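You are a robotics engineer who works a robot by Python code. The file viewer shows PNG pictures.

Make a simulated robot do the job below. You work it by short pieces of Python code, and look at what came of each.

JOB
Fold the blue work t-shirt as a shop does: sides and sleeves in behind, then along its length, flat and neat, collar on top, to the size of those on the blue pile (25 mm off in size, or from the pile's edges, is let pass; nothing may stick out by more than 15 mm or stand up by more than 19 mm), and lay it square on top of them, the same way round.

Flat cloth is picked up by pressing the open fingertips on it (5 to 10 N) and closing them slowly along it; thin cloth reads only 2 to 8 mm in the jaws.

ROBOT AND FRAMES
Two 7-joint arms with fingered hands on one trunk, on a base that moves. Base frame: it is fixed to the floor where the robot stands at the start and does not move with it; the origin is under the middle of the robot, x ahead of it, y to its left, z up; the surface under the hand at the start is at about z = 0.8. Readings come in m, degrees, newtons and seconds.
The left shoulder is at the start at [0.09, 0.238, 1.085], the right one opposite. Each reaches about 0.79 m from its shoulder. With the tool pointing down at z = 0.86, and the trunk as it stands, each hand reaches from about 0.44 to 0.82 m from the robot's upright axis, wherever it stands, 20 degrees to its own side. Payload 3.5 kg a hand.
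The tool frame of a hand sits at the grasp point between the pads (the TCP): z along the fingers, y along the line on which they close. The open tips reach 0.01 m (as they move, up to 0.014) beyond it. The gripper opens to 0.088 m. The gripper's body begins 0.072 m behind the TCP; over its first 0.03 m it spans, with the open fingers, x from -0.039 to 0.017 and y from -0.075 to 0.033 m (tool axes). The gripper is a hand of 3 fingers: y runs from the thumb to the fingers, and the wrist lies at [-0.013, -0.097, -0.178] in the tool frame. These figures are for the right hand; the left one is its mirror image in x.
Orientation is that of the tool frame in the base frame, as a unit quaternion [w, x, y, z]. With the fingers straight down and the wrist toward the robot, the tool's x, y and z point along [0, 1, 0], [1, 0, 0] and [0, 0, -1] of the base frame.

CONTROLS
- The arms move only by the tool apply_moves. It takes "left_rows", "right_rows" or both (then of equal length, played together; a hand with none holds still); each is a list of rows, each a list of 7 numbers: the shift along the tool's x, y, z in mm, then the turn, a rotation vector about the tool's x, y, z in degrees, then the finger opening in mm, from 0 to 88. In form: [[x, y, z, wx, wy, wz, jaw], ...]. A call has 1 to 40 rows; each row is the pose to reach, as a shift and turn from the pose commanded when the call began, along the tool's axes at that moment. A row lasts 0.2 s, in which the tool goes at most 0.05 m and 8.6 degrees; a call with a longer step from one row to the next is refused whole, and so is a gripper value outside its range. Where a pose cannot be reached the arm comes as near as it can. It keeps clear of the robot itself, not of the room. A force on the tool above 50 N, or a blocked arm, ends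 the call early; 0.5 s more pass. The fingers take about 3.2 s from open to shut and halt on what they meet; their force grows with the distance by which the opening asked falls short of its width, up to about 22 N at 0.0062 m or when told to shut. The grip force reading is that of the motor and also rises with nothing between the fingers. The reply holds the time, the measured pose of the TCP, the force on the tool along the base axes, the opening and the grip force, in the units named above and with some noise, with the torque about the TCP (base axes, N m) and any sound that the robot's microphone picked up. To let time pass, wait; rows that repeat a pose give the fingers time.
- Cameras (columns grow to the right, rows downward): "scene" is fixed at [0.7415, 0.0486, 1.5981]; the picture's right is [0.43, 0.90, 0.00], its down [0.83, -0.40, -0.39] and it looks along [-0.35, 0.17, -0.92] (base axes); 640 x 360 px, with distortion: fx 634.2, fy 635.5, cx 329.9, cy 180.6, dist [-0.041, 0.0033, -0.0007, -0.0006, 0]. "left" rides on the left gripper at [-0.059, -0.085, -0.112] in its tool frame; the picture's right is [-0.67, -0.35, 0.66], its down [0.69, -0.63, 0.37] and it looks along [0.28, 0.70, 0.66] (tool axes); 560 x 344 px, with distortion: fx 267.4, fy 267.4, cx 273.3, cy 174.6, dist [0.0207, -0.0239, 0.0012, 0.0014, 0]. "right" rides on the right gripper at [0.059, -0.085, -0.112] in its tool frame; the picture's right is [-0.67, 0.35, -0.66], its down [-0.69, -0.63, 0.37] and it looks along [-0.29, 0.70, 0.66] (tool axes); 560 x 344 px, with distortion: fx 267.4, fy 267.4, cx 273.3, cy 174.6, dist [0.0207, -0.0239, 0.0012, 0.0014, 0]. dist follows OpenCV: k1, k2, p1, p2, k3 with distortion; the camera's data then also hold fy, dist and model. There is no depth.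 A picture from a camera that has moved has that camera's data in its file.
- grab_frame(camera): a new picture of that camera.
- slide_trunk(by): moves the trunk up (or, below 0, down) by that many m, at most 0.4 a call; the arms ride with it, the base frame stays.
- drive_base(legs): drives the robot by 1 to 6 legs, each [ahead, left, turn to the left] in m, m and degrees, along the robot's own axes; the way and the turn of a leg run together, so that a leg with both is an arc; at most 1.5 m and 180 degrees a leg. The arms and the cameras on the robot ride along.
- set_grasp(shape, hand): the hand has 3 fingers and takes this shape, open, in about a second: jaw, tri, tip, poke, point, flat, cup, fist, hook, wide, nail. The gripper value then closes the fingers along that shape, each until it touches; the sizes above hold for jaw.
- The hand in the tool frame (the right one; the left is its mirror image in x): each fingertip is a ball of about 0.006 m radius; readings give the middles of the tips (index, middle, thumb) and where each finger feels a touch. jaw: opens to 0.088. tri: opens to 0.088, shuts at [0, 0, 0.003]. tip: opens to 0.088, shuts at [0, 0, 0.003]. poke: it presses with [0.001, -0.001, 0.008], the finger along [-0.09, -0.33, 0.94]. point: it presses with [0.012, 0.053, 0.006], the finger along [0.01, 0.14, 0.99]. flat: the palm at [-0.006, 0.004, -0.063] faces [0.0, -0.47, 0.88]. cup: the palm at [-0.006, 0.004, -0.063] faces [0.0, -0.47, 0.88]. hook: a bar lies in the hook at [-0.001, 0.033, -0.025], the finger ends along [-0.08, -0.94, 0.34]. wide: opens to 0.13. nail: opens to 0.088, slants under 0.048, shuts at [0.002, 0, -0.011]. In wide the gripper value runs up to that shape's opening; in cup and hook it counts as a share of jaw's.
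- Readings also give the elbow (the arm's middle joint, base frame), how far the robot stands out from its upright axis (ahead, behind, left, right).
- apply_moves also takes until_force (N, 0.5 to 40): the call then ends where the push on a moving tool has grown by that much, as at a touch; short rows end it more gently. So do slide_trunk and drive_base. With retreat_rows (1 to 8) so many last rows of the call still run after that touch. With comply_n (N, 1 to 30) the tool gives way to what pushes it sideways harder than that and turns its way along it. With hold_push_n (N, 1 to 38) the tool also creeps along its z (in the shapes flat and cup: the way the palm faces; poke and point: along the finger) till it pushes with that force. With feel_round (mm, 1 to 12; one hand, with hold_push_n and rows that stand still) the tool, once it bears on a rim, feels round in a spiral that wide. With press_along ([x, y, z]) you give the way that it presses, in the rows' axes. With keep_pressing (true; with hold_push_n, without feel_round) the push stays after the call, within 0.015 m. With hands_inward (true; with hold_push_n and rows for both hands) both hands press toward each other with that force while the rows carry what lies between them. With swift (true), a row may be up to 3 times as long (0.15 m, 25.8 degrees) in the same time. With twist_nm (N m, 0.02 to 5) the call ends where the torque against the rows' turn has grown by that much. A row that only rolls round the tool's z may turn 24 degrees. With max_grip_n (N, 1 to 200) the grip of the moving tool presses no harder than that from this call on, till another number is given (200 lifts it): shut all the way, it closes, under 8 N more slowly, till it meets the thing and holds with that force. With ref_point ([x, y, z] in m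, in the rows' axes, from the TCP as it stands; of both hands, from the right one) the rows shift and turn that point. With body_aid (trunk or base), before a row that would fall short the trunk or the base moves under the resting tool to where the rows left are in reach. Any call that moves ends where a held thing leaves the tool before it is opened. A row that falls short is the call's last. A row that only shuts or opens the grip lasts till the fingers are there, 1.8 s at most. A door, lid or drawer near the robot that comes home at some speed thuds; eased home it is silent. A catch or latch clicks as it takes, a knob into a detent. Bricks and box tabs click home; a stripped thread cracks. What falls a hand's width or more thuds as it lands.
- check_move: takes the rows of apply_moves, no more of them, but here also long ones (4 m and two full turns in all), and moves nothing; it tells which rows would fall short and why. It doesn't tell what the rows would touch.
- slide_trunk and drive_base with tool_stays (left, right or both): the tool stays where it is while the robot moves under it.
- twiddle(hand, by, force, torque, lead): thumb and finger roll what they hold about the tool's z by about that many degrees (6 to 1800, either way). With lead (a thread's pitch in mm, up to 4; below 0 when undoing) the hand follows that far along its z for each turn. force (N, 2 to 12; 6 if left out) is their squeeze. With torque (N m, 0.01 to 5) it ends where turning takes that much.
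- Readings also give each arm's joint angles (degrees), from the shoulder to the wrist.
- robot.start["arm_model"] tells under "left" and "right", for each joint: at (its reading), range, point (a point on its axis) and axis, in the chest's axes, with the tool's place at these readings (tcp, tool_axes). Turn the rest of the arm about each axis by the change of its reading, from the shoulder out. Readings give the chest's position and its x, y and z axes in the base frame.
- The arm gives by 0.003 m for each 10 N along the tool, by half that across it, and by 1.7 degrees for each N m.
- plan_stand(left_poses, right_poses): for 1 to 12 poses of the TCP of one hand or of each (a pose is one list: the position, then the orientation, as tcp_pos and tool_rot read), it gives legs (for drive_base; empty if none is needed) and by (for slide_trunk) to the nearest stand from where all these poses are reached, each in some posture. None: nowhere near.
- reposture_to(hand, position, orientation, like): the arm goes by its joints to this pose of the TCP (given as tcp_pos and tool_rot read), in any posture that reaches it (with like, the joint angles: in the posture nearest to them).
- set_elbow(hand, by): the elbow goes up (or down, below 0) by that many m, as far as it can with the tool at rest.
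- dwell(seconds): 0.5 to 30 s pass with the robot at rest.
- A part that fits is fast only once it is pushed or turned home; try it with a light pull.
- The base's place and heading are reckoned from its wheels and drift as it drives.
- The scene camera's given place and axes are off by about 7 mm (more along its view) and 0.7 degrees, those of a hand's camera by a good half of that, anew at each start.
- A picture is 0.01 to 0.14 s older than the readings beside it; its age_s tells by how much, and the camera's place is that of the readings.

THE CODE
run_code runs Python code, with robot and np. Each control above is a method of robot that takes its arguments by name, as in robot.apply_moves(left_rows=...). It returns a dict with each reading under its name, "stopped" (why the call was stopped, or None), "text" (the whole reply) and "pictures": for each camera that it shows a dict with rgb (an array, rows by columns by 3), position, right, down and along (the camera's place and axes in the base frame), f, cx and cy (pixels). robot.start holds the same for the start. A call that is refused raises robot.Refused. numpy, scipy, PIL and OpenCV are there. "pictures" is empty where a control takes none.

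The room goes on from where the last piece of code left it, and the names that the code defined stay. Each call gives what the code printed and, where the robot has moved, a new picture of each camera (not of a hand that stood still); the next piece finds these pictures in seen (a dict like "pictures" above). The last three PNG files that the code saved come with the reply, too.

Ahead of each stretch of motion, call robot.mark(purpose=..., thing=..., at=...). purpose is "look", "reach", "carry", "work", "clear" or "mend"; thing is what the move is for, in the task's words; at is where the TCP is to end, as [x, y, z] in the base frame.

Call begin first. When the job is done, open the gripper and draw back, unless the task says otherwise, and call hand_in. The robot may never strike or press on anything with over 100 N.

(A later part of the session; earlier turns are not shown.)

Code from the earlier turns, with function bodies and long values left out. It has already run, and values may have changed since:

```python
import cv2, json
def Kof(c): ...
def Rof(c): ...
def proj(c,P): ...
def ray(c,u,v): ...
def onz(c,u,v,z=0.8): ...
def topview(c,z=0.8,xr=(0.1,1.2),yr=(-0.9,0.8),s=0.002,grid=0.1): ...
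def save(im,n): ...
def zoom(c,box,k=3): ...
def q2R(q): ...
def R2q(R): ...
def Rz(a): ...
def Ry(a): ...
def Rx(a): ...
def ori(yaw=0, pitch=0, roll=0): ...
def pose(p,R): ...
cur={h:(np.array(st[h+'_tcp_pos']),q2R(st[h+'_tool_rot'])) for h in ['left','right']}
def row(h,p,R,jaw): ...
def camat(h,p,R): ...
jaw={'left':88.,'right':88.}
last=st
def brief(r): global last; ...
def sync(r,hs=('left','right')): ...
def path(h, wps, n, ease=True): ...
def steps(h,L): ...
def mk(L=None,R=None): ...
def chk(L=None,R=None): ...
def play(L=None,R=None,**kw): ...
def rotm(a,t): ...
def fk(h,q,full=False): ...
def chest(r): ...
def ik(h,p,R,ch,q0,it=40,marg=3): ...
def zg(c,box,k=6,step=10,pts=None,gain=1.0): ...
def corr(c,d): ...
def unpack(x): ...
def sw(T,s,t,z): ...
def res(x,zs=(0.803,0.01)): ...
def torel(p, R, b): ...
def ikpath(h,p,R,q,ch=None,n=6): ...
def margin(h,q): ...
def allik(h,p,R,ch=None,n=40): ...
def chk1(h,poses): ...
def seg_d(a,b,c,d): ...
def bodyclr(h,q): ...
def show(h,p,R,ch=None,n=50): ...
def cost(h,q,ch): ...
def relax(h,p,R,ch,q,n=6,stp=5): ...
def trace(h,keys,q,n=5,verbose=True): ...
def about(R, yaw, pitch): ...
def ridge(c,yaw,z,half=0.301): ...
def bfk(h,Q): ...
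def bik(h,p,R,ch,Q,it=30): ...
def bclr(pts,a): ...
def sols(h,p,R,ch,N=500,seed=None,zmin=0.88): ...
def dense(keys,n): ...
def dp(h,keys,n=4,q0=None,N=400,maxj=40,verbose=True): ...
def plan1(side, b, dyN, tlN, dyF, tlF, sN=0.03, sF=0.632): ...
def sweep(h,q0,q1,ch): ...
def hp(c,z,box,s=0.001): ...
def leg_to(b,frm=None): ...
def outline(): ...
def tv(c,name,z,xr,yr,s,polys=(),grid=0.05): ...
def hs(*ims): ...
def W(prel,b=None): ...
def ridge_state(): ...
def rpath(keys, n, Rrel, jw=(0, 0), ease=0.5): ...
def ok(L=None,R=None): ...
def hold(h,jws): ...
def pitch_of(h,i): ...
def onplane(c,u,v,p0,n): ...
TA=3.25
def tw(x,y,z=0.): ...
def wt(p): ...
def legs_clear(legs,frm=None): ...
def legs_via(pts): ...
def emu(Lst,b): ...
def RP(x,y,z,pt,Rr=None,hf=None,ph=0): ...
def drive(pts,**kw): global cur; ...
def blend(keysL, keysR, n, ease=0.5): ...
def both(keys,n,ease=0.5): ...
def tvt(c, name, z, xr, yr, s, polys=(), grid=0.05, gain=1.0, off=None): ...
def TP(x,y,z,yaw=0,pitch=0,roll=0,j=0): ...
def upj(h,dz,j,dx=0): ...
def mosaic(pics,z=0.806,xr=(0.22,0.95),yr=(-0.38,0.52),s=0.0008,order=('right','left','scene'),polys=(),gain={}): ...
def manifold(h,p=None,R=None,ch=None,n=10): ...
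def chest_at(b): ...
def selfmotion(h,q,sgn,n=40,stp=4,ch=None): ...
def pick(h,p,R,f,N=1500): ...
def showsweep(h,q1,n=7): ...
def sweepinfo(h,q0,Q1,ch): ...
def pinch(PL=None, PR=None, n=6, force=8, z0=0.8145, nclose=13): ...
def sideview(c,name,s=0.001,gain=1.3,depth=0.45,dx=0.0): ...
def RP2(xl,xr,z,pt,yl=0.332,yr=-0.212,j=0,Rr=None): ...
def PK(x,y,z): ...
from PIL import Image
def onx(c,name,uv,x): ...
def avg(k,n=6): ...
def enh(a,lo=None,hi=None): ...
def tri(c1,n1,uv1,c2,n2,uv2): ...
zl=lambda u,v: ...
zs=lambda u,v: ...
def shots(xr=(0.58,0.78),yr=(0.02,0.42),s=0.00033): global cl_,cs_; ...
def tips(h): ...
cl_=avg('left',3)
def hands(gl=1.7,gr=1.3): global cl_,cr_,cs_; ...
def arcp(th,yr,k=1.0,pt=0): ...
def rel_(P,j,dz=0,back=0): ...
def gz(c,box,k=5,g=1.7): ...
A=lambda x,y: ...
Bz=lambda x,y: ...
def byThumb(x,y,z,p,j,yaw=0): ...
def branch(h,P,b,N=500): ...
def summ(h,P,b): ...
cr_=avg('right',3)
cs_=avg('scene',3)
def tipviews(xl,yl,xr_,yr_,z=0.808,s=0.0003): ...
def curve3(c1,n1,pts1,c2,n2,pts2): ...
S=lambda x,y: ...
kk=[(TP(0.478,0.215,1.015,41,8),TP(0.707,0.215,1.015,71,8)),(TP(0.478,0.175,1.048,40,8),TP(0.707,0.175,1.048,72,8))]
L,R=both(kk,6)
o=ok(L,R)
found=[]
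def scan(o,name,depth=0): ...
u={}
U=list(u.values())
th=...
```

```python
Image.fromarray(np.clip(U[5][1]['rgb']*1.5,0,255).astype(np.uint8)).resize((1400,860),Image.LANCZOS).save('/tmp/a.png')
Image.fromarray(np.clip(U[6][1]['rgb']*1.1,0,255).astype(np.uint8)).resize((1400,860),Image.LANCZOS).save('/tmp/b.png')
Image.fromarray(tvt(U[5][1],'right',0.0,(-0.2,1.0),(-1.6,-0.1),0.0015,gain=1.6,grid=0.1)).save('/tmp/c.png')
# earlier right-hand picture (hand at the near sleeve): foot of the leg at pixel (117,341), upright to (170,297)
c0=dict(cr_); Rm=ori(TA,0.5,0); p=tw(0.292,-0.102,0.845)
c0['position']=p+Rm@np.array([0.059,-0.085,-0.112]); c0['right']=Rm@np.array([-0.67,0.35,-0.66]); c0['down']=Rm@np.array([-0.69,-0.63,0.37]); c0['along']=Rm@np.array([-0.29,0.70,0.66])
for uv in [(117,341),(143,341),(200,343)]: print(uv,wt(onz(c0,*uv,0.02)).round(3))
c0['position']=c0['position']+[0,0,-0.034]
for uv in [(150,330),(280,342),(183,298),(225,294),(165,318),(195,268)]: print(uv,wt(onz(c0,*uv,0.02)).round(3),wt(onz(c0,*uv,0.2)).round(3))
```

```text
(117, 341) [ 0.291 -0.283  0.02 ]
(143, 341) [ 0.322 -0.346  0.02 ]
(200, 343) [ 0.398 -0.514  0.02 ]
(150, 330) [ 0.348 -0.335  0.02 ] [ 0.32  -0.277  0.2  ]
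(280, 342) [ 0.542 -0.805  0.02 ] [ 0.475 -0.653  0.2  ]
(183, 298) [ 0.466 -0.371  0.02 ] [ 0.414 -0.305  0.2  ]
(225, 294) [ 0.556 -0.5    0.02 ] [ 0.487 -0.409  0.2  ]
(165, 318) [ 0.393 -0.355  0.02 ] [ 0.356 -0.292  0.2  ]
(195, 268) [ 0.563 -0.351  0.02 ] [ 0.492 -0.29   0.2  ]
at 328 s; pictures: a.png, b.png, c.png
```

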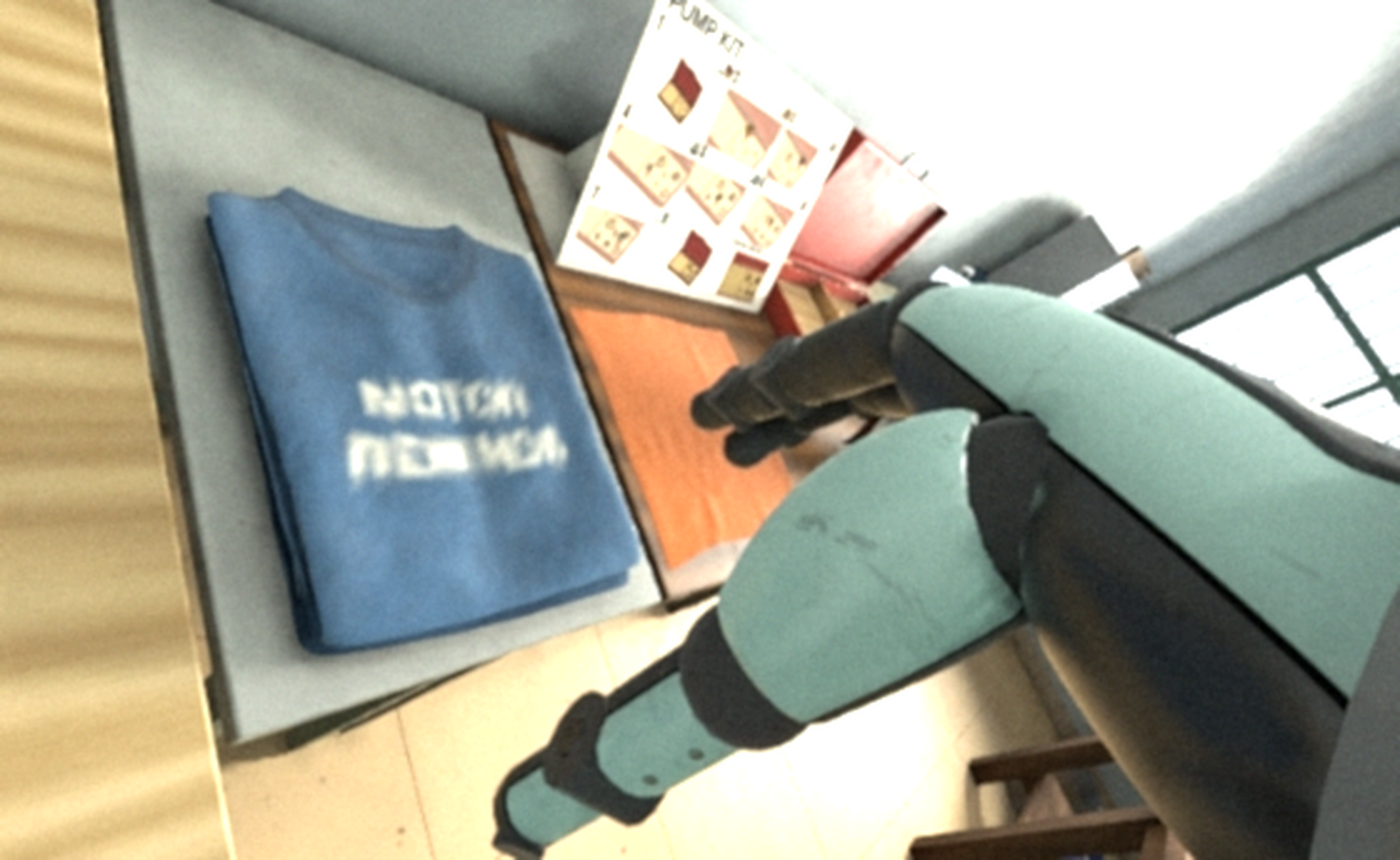

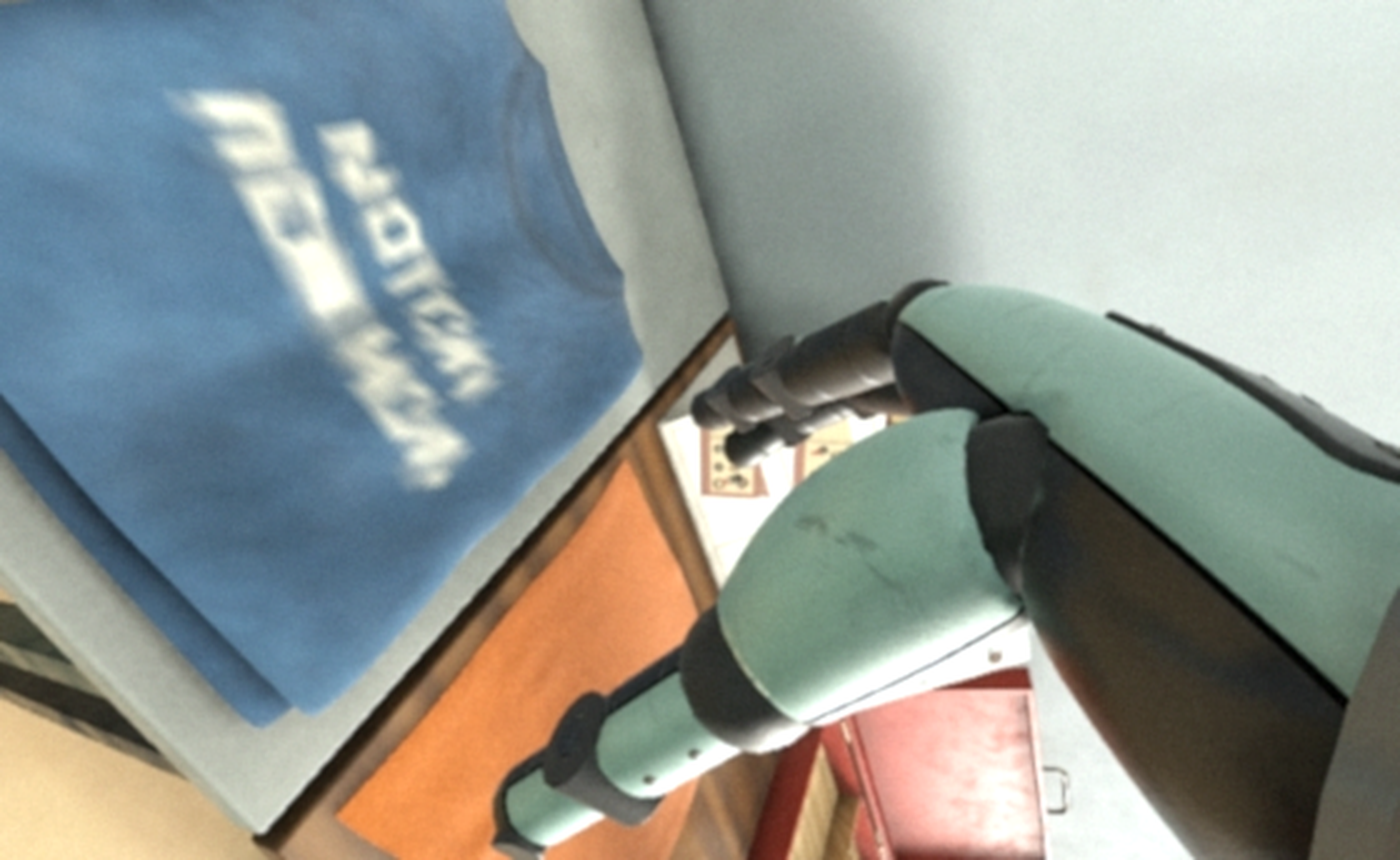

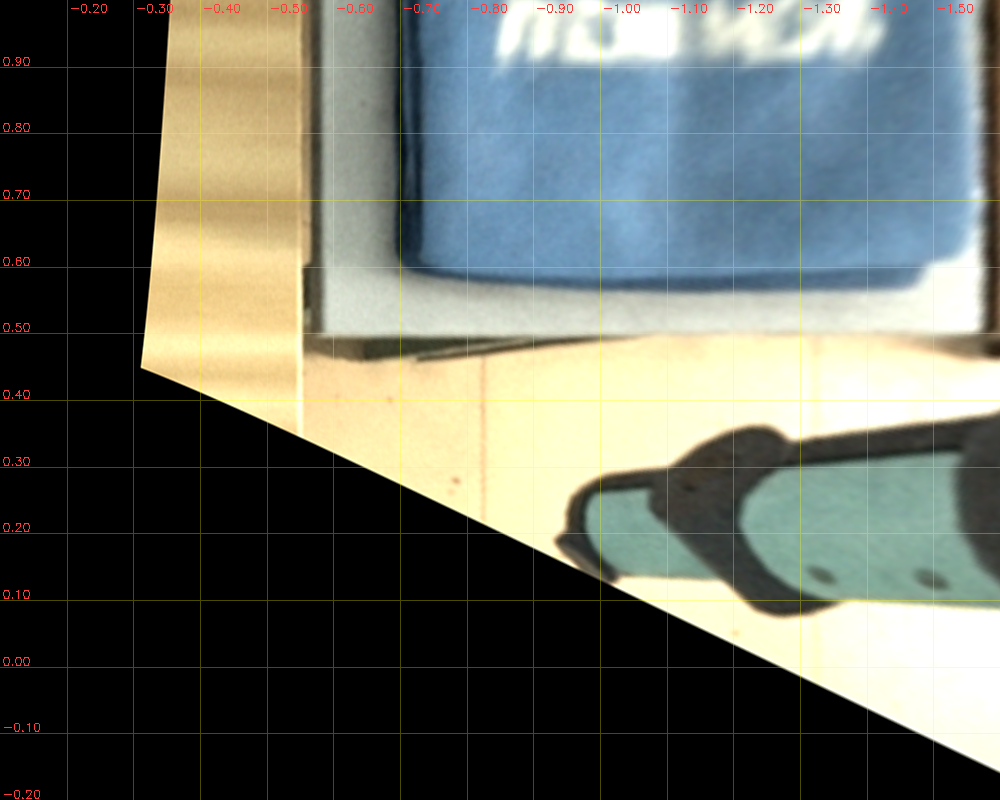

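```python
jaw['left']=0; jaw['right']=0
b=tuple(last['robot x, y, heading'])
for yl,pl,yr,pr in [(20,10,75,15),(10,0,75,10),(0,10,75,15),(25,25,70,20),(-15,10,70,15)]:
    kk=[(TP(0.479,-0.15,0.99,(40+yl)/2,(8+pl)/2),TP(0.707,-0.15,0.99,73,(8+pr)/2)),(TP(0.480,-0.225,0.91,yl,pl),TP(0.707,-0.225,0.91,yr,pr)),(TP(0.481,-0.272,0.84,yl,pl),TP(0.707,-0.272,0.84,yr,pr))]
    L,R=both(kk,16); print(yl,pl,yr,pr,ok(L,R)); print('   L',summ('left',L[-1],b)); print('   R',summ('right',R[-1],b))
Image.fromarray(tvt(cs_,'scene',0.808,(0.35,0.8),(-0.35,0.45),0.0007,gain=1.3)).save('/tmp/b.png')
```

```text
20 10 75 15 left (row 5: the arm would meet the robot's body; short by 0.009 m and 1.0 degre
   L none
   R m26/54 [  1  83   2  89 138 -49 -44] el[ 0.48 -0.54  1.04]
10 0 75 10 left (row 6: the arm would meet the robot's body; short by 0.004 m and 1.0 degre
   L none
   R m35/54 [  4  81   3  89 129 -56 -34] el[ 0.48 -0.54  1.03]
0 10 75 15 left (row 11: the arm would meet the robot's body; short by 0.018 m and 3.0 degr
   L m4/5 [103 -19 -83  73  59 -84 108] el[0.24 0.01 1.05]
   R m25/54 [  1  83   2  89 139 -49 -45] el[ 0.48 -0.54  1.04]
25 25 70 20 left (row 5: the arm would meet the robot's body; short by 0.018 m and 2.0 degre
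   L none
   R m26/51 [ -5  81   6  92 138 -40 -47] el[ 0.47 -0.55  1.03]
-15 10 70 15 left (row 15: the arm would meet the robot's body; short by 0.023 m and 0.0 degr
   L m9/10 [100 -14 -82  77  56 -70  89] el[0.24 0.04 1.04]
   R m33/51 [ -3  83   4  92 131 -44 -38] el[ 0.48 -0.55  1.04]
at 328 s; pictures: scene, b.png
```

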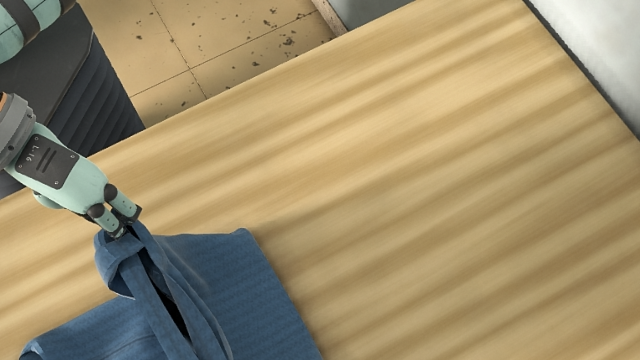

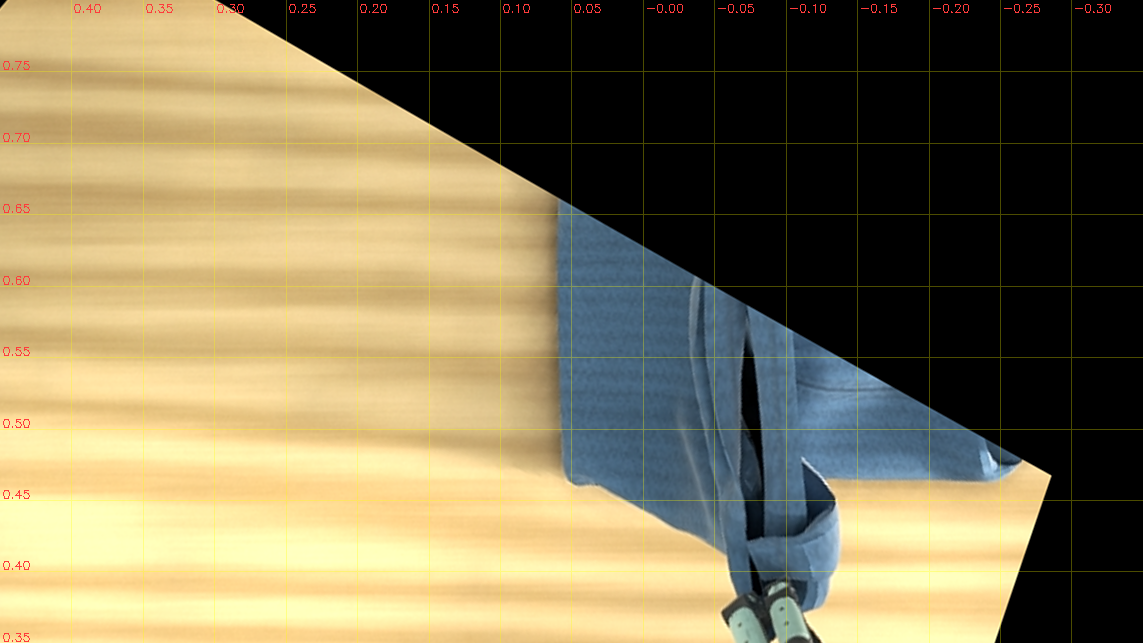

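```python
OBST=[(0.29,-0.28),(0.29,-0.33),(0.34,-0.28),(0.34,-0.33)]+[(0.45,y) for y in np.arange(-0.36,-0.9,-0.04)]
def base_clear(b):
    m=1
    for o in OBST:
        q=Rz(-b[2])@(tw(*o,0)-[b[0],b[1],0]); d=np.abs(q[:2])-[0.235,0.212]
        m=min(m,np.linalg.norm(np.maximum(d,0))+min(d.max(),0))
    return m
def path_clear(pts,frm=None):
    x,y,hd=frm or last['robot x, y, heading']; out=[]; f=(x,y,hd)
    for b in pts:
        a,l,th=leg_to(b,f); f=b; m=1
        for i in range(30):
            d=Rz(hd+th/60)@np.array([a,l,0])/30; x+=d[0]; y+=d[1]; hd+=th/30
            m=min(m,base_clear((x,y,hd)))
        out.append(round(m,3))
    return out
print(base_clear(b))
def score(h,P,b,N=160):
    Q,el,m=branch(h,P,b,N)
    if not len(Q): return -1
    k=(el[:,2]>0.97)&(el[:,2]<1.2)&(Q[:,1]>0)
    return m[k].max() if k.any() else 0
res=[]
for hd in (15,25,35,45):
  for bx,by in [(-0.04,-0.2),(-0.02,-0.14),(0.01,-0.12),(-0.03,-0.28),(-0.03,-0.36),(-0.01,-0.44),(0.03,-0.5)]:
    B=(bx,by,hd); cl1=base_clear(B)
    if cl1<0.008: continue
    s=[score('left',TP(0.48,-0.272,0.84,15,10),B),score('right',TP(0.707,-0.272,0.84,60,10),B),score('left',TP(0.485,0.01,0.815,55,0),B),score('right',TP(0.705,0.01,0.815,70,0),B),score('right',TP(0.707,-0.07,1.045,72,8),B)]
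    print(B,round(cl1,3),np.round(s))
```

```text
0.003660367652840474
(-0.04, -0.2, 15) 0.072 [ 0. 40. 14. -1. -1.]
(-0.02, -0.14, 15) 0.047 [ 0. 53.  7. -1. -1.]
(0.01, -0.12, 15) 0.014 [ 0. 54.  4. -1. 46.]
(-0.03, -0.28, 15) 0.083 [35. 38. 22. -1. -1.]
(-0.03, -0.36, 15) 0.104 [42. -1. 40. -1. -1.]
(-0.01, -0.44, 15) 0.105 [30. -1. 47. -1. -1.]
(0.03, -0.5, 15) 0.082 [19. -1. 46. -1. -1.]
(-0.04, -0.2, 25) 0.05 [ 0. 57. 25. -1. -1.]
(-0.02, -0.14, 25) 0.038 [-1. 51. 17. 17. 48.]
(0.01, -0.12, 25) 0.043 [-1. 51. 11. 50. 54.]
(-0.03, -0.28, 25) 0.058 [25. 59. 34. -1. -1.]
(-0.03, -0.36, 25) 0.091 [39. 49. 48. -1. -1.]
(-0.01, -0.44, 25) 0.107 [41. 41. 56. -1. -1.]
(0.03, -0.5, 25) 0.096 [29. 43. 57. -1. -1.]
(-0.04, -0.2, 35) 0.04 [-1. 50. 28. -1. 47.]
(-0.02, -0.14, 35) 0.075 [-1. 38.  0. 51. 50.]
(0.01, -0.12, 35) 0.075 [-1. 44. 14. 67. 51.]
(-0.03, -0.28, 35) 0.025 [ 0. 60. 39. -1. 32.]
(-0.03, -0.36, 35) 0.069 [26. 65. 46. -1. -1.]
(-0.01, -0.44, 35) 0.099 [40. 62. 56. -1. -1.]
(0.03, -0.5, 35) 0.1 [40. 64. 66. -1. -1.]
(-0.04, -0.2, 45) 0.077 [-1. 48.  0. 46. 57.]
(-0.02, -0.14, 45) 0.105 [-1. 39.  0. 66. 50.]
(0.01, -0.12, 45) 0.098 [-1. 39.  0. 64. 47.]
(-0.03, -0.28, 45) 0.019 [-1. 62.  0.  9. 54.]
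(-0.03, -0.36, 45) 0.037 [ 0. 67. 28. -1. 29.]
(-0.01, -0.44, 45) 0.08 [28. 68. 37. -1. -1.]
(0.03, -0.5, 45) 0.094 [41. 65. 48. -1. -1.]
at 328 s; pictures: none, as the robot has not moved
```

```python
pts=[(-0.035,-0.235,40),(-0.025,-0.37,30)]
print(path_clear(pts),legs_clear(legs_via(pts)))
KL,KR=TP(0.479,-0.135,0.995,8,12),TP(0.707,-0.135,0.995,66,22)
for B in [pts[0],(-0.03,-0.3,35),pts[1]]:
    print(B,'L',summ('left',KL,B)); print('   R',summ('right',KR,B))
L,R=both([(KL,KR)],7); o=ok(L,R); print(o,steps('left',L))
```

```text
[np.float64(0.005), np.float64(0.022)] (np.float64(0.029), (np.float64(-0.025), np.float64(-0.37), 30.0))
(-0.035, -0.235, 40) L m19/33 [  94   -4  -49   81   61 -109   91] el[0.18 0.08 1.04]
   R m54/66 [ 55  71 -19  78 110 -62  -5] el[ 0.48 -0.44  1.04]
(-0.03, -0.3, 35) L m36/49 [  90   13  -50   93   68 -109   93] el[0.18 0.08 1.04]
   R m63/65 [ 72  55 -31  67 101 -61  -3] el[ 0.48 -0.45  1.04]
(-0.025, -0.37, 30) L m42/42 [  85   30  -47  102   72 -107   90] el[0.17 0.07 1.04]
   R m27/44 [ 91   4  52  46  33 -88 -26] el[ 0.41 -0.33  1.04]
OK (np.float64(0.014849630756745755), np.float64(5.787436989992037))
at 328 s; pictures: scene
```

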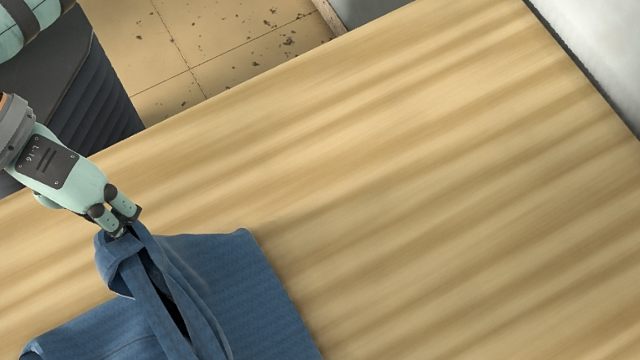

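```python
robot.mark(purpose='work',thing='blue work t-shirt, folded along its length',at=list(map(float,tw(0.707,-0.272,0.84))))
for yl in (20,14,8):
    KL=TP(0.479,-0.135,0.995,yl,12); L,R=both([(KL,KR)],7); o=ok(L,R)
    if o=='OK': break
print(yl,o)
r=play(L,R)
pts=[(-0.042,-0.23,42),(-0.03,-0.365,31)]; print(path_clear(pts))
r=drive(pts,tool_stays='both')
print(wt(cur['left'][0]),wt(cur['right'][0]))
hands(gr=1.5)
Image.fromarray(tvt(cs_,'scene',0.808,(0.35,0.8),(-0.35,0.45),0.0007,gain=1.3)).save('/tmp/b.png')
```

```text
20 OK
t 329.9 stopped None
left [0.4864, -0.1078, 0.9947] F [1.9, -2.5, 2.0] w 0.0031 g 21.7 J [109.4, 1.2, -65.0, 92.1, 82.3, -118.2, 126.2] elb [0.227, 0.106, 1.116]
right [0.7136, -0.0949, 0.995] F [0.8, -0.6, -0.6] w 0.0044 g 22.1 J [44.4, 99.8, -32.1, 102.1, 118.0, -32.4, -3.3] elb [0.513, -0.49, 1.14]
  | left joints allow a turn about the tool's z of: [120.0, -10.0]
  | right joints allow a turn about the tool's z of: [0.0, -90.0]
  | robot x, y, heading: [0.0332, -0.2271, 44.2]
  | chest position: [0.0612, -0.1966, 1.0902]
  | stops so far: 1
[np.float64(0.005), np.float64(0.027)]
t 332.4 stopped None
left [0.4852, -0.1084, 0.9942] F [-0.4, -1.7, 3.3] w 0.0031 g 22.0 J [109.9, -2.9, -63.6, 75.6, 74.6, -107.4, 112.2] elb [0.179, 0.076, 1.112]
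right [0.7122, -0.0952, 0.9941] F [0.5, -2.4, 0.7] w 0.0044 g 22.0 J [54.7, 85.2, -32.5, 83.6, 120.9, -47.3, -10.5] elb [0.474, -0.46, 1.091]
  | robot x, y, heading: [-0.0299, -0.2214, 42.5]
  | chest position: [-0.0002, -0.2, 1.0902]
  | stops so far: 1
  | cut short: leg 1
[ 0.47827414 -0.135733    0.9942    ] [ 0.70565739 -0.13542349  0.9941    ]
at 333 s; pictures: scene, right, left, a.png, b.png
```

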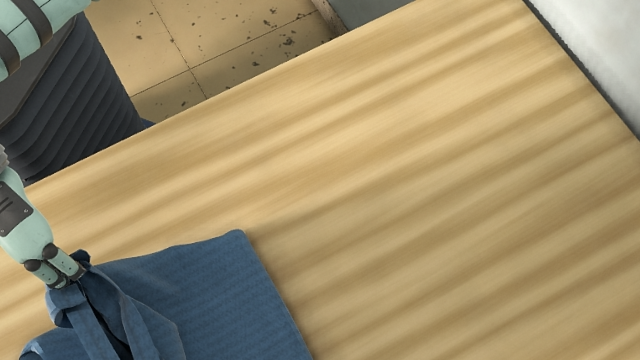

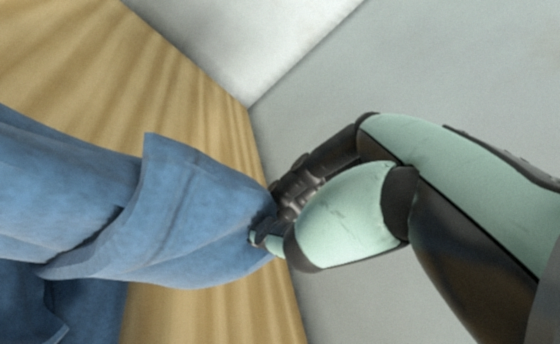

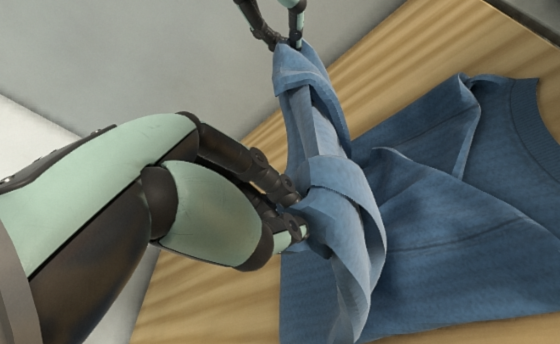

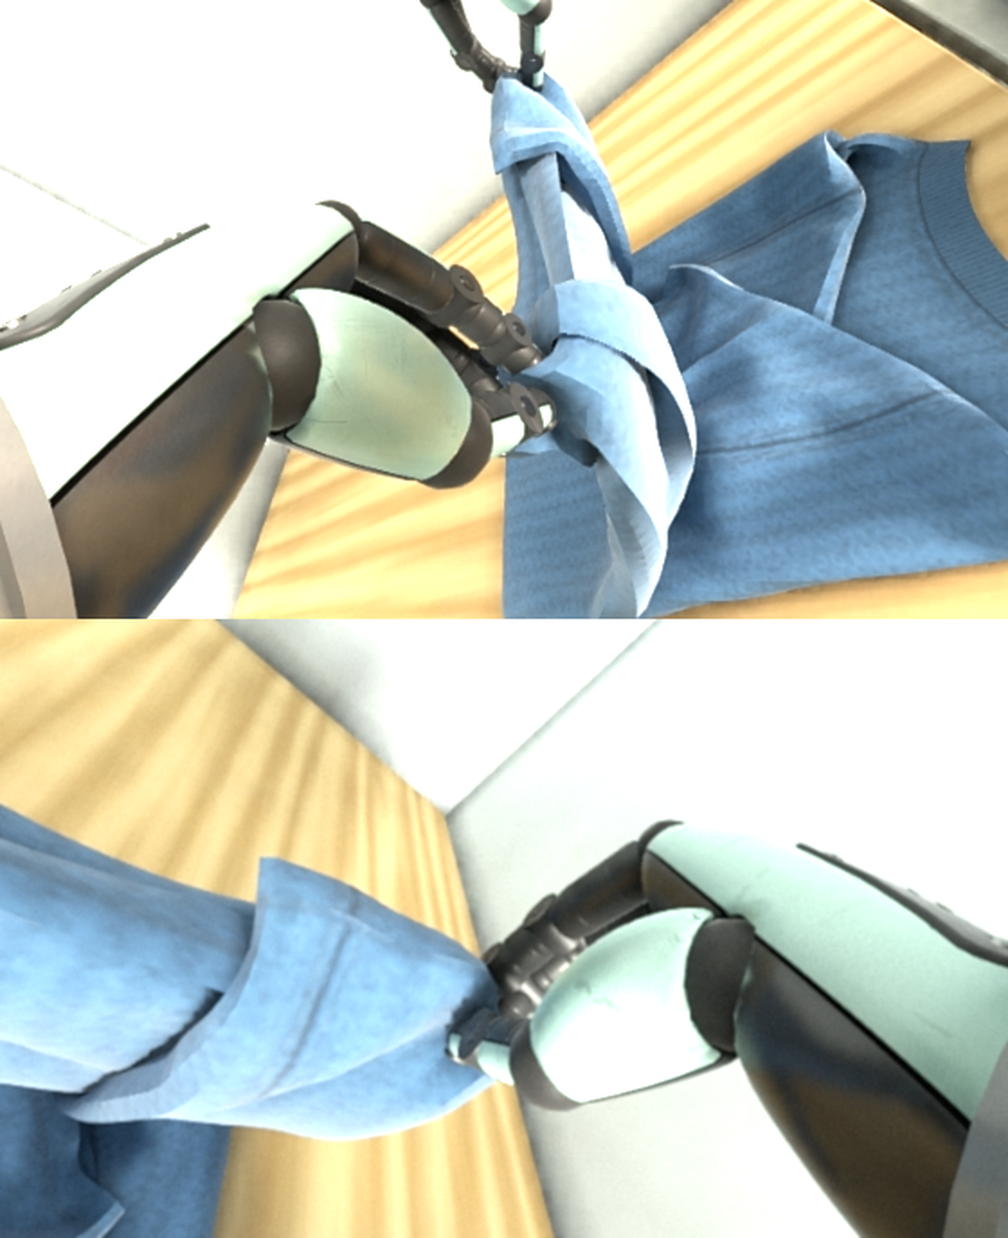

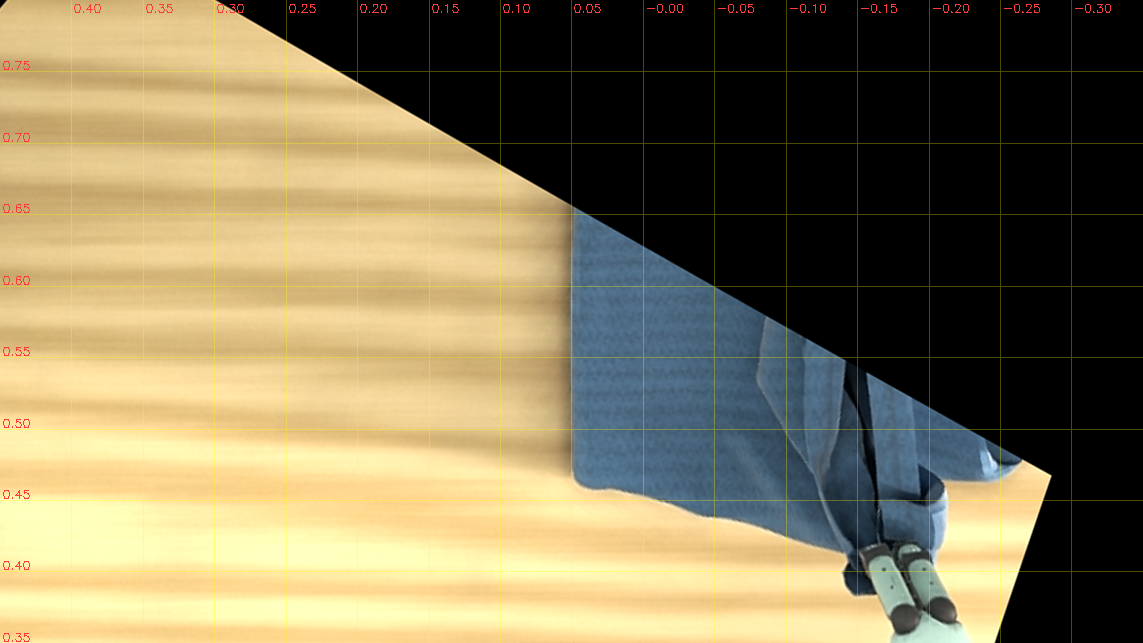

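```python
pts=[(-0.042,-0.30,36),(-0.03,-0.365,31)]; print(path_clear(pts), path_clear([(-0.04,-0.365,31)]))
r=drive([(-0.04,-0.365,31)],tool_stays='both')
print(wt(cur['left'][0]),wt(cur['right'][0]))
b=tuple(last['robot x, y, heading'])
for yl,pl,yr,pr in [(35,25,70,25),(28,25,66,25),(20,20,62,22)]:
    kk=[(TP(0.480,-0.215,0.925,(20+yl)/2,(12+pl)/2),TP(0.707,-0.215,0.925,yr,pr)),(TP(0.481,-0.268,0.855,yl,pl),TP(0.707,-0.268,0.855,yr,pr)),(TP(0.481,-0.28,0.835,yl,pl),TP(0.707,-0.28,0.835,yr,pr))]
    L,R=both(kk,14); print(yl,pl,yr,pr,ok(L,R)); print('   L',summ('left',L[-1],b)); print('   R',summ('right',R[-1],b))
```

```text
[np.float64(0.022), np.float64(0.042)] [np.float64(0.019)]
t 336.3 stopped None
left [0.4837, -0.1089, 0.9947] F [-1.3, -0.8, 2.9] w 0.0031 g 22.6 J [95.8, 29.7, -59.7, 96.1, 75.2, -107.7, 106.3] elb [0.166, 0.059, 1.09]
right [0.7116, -0.0948, 0.9942] F [-0.2, -0.1, -1.0] w 0.0044 g 22.0 J [89.1, 38.4, -43.2, 41.8, 104.7, -55.1, -13.5] elb [0.453, -0.44, 1.078]
  | robot x, y, heading: [-0.0446, -0.3718, 30.9]
  | chest position: [-0.0072, -0.3486, 1.0901]
  | stops so far: 1
[ 0.47674821 -0.13614715  0.9947    ] [ 0.70508104 -0.13499012  0.9942    ]
35 25 70 25 OK
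   L m19/19 [  97   -4  -89   71   62 -115  149] el[ 0.22 -0.11  1.04]
   R m1/49 [ 74  57 -71  51 163 -38 -66] el[ 0.46 -0.56  1.03]
28 25 66 25 OK
   L m23/23 [  97    0  -90   77   57 -109  144] el[ 0.22 -0.09  1.04]
   R m5/54 [ 74  59 -73  57 159 -30 -63] el[ 0.46 -0.57  1.04]
20 20 62 22 OK
   L m28/28 [ 96   5 -88  81  55 -99 132] el[ 0.22 -0.06  1.04]
   R m25/58 [ 74  59 -71  60 139 -26 -45] el[ 0.46 -0.57  1.04]
at 337 s; pictures: scene
```

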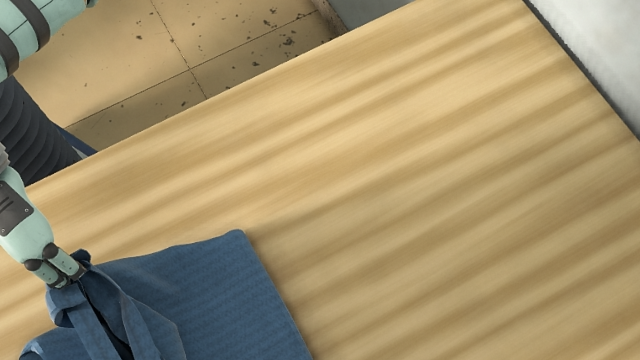

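```python
kk=[(TP(0.480,-0.210,0.925,25,18),TP(0.707,-0.210,0.925,65,23)),(TP(0.481,-0.258,0.855,30,25),TP(0.707,-0.258,0.855,65,24))]
L,R=both(kk,11); o=ok(L,R); print(o)
if o=='OK': r=play(L,R)
hands(gr=1.5)
Image.fromarray(tvt(cs_,'scene',0.812,(0.35,0.75),(-0.35,0.15),0.0005,gain=1.3)).save('/tmp/b.png')
Image.fromarray(tvt(cl_,'left',0.81,(0.42,0.8),(-0.36,0.0),0.0004,gain=1.5)).save('/tmp/c.png')
```

```text
OK
t 339.1 stopped None
left [0.4952, -0.2314, 0.8554] F [-2.0, 1.0, 3.2] w 0.0031 g 21.8 J [88.6, 2.3, -78.1, 81.1, 51.0, -117.7, 137.1] elb [0.204, -0.064, 1.007]
right [0.7192, -0.2192, 0.8546] F [1.1, 0.6, -0.6] w 0.0044 g 21.4 J [61.8, 48.8, -33.5, 58.9, 108.5, -46.0, -29.0] elb [0.442, -0.552, 0.983]
  | left joints allow a turn about the tool's z of: [90.0, -30.0]
  | right joints allow a turn about the tool's z of: [10.0, -30.0]
  | robot x, y, heading: [-0.0446, -0.3717, 30.9]
  | chest position: [-0.0073, -0.3506, 1.0907]
  | stops so far: 1
at 340 s; pictures: scene, right, left, a.png, b.png, c.png
```

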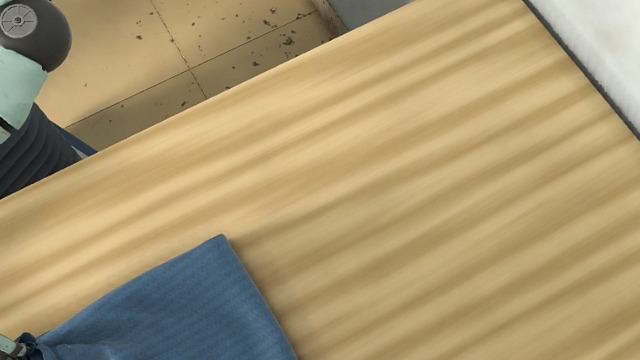

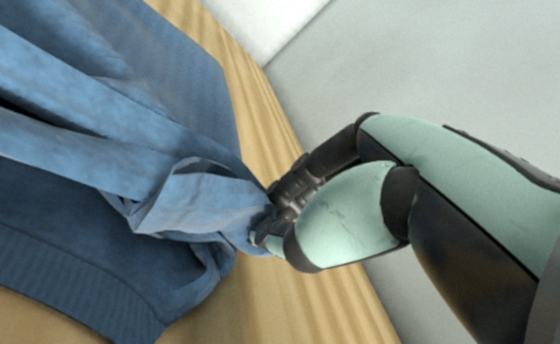

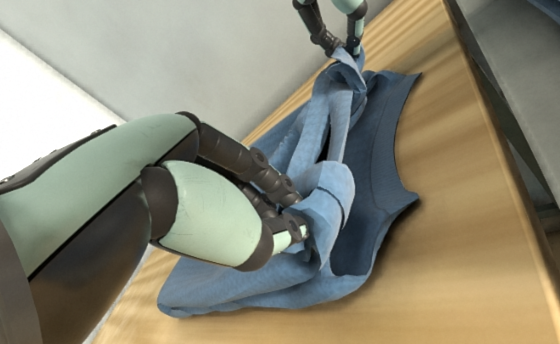

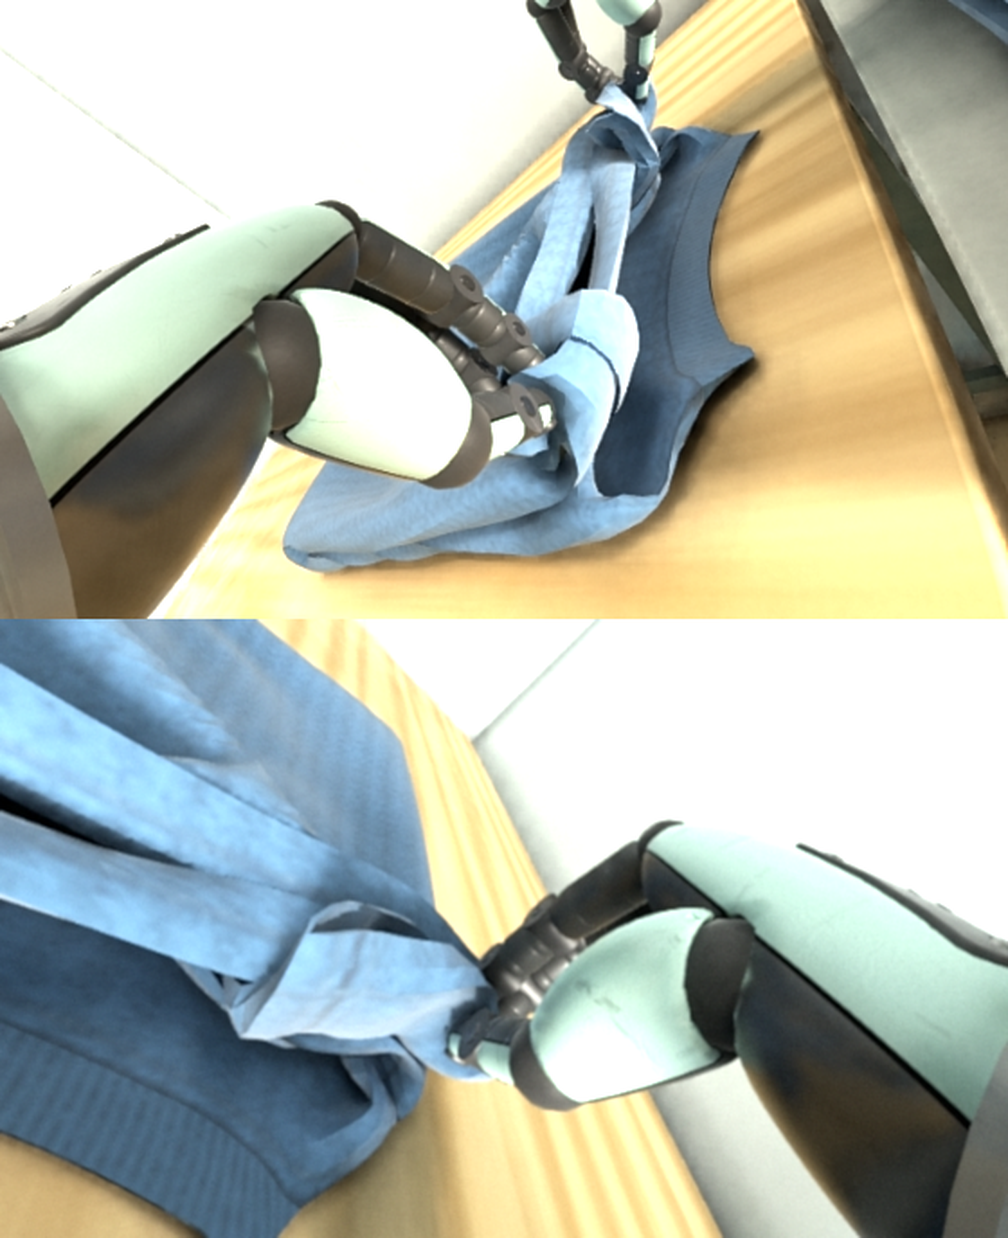

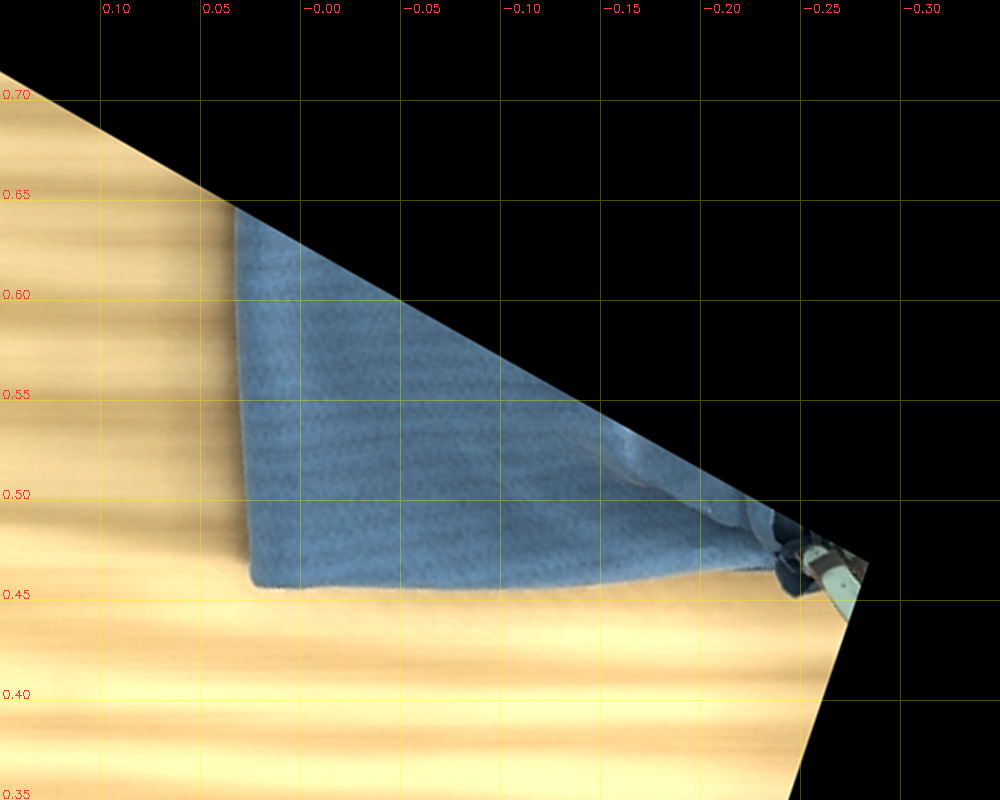

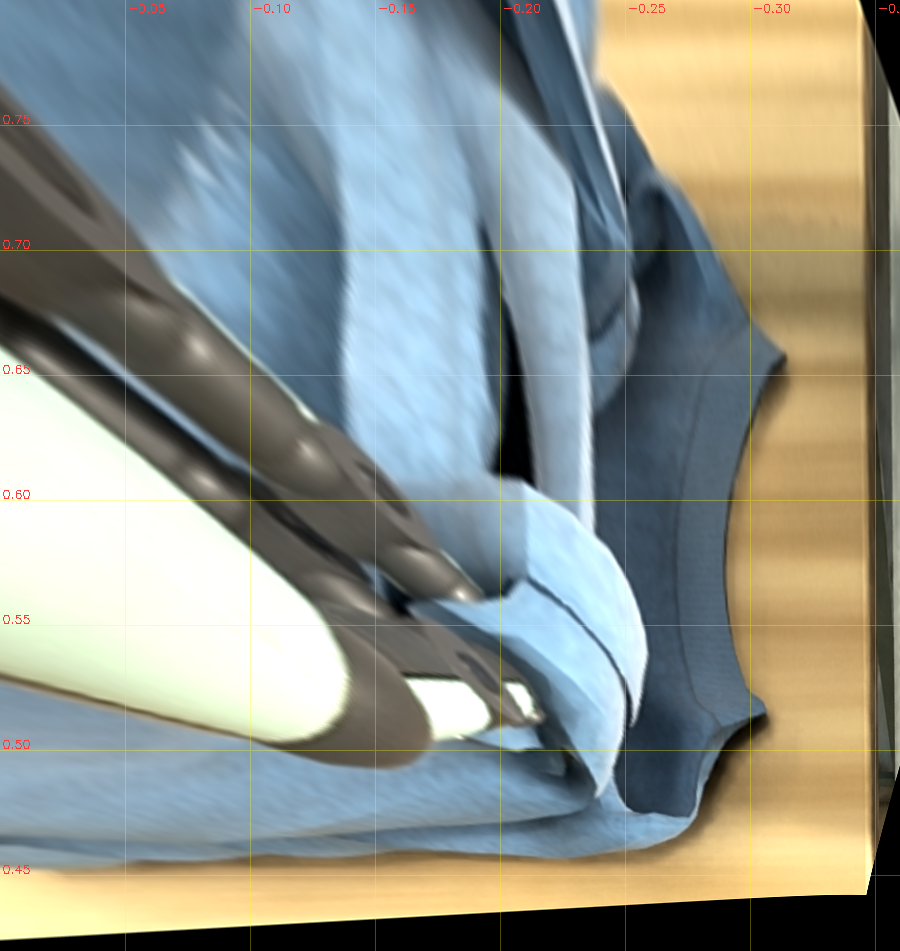

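```python
L,R=both([(TP(0.481,-0.259,0.836,30,26),TP(0.708,-0.266,0.836,65,24))],3)
PL_,PR_=L[-1],R[-1]
for j in (7,14,21,28,34): L.append((PL_[0]+[0,0,j/4000],PL_[1],j)); R.append((PR_[0]+[0,0,j/4000],PR_[1],j))
o=ok(L,R); print(o)
if o=='OK':
    r=play(L,R)
    robot.mark(purpose='clear',thing='blue work t-shirt, hem',at=list(map(float,tw(0.69,-0.24,0.93))))
    L=path('left',[TP(0.481,-0.26,0.875,30,20,0,38),TP(0.481,-0.235,0.93,32,8,0,44)],7); R=path('right',[TP(0.707,-0.266,0.875,64,20,0,38),TP(0.69,-0.245,0.93,62,10,0,44)],7)
    o=ok(L,R); print(o)
    if o=='OK': r=play(L,R)
hands(gr=1.5)
Image.fromarray(tvt(cl_,'left',0.815,(0.42,0.8),(-0.36,0.06),0.0004,gain=1.5)).save('/tmp/b.png')
Image.fromarray(tvt(cr_,'right',0.815,(0.42,0.8),(-0.36,0.06),0.0004,gain=1.5)).save('/tmp/c.png')
```

```text
OK
t 341.6 stopped None
left [0.4955, -0.2322, 0.8445] F [-0.3, -0.1, 2.6] w 0.033 g 0.0 J [88.4, 1.8, -80.4, 80.2, 49.5, -116.6, 138.7] elb [0.203, -0.066, 1.004]
right [0.7209, -0.2268, 0.8438] F [0.8, -0.8, -0.9] w 0.032 g 0.1 J [60.5, 48.5, -32.3, 58.0, 109.4, -46.2, -31.4] elb [0.439, -0.554, 0.977]
  | left joints allow a turn about the tool's z of: [90.0, -30.0]
  | right joints allow a turn about the tool's z of: [10.0, -30.0]
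  | robot x, y, heading: [-0.0446, -0.3717, 30.9]
  | chest position: [-0.0072, -0.3504, 1.0902]
  | stops so far: 1
OK
t 343.4 stopped None
left [0.4934, -0.2077, 0.9302] F [-0.3, -1.2, 2.7] w 0.0435 g 0.1 J [94.5, 7.2, -61.9, 80.7, 74.3, -124.0, 128.1] elb [0.21, -0.0431, 1.05]
right [0.7022, -0.207, 0.9306] F [0.6, -0.5, -0.7] w 0.0435 g 0.1 J [77.7, 54.2, -46.8, 63.1, 103.7, -61.9, 1.0] elb [0.462, -0.537, 1.056]
  | left joints allow a turn about the tool's z of: [140.0, -30.0]
  | right joints allow a turn about the tool's z of: [120.0, -30.0]
  | robot x, y, heading: [-0.0446, -0.3717, 30.9]
  | chest position: [-0.0073, -0.3499, 1.0904]
  | stops so far: 1
at 343 s; pictures: scene, right, left, a.png, b.png, c.png
```

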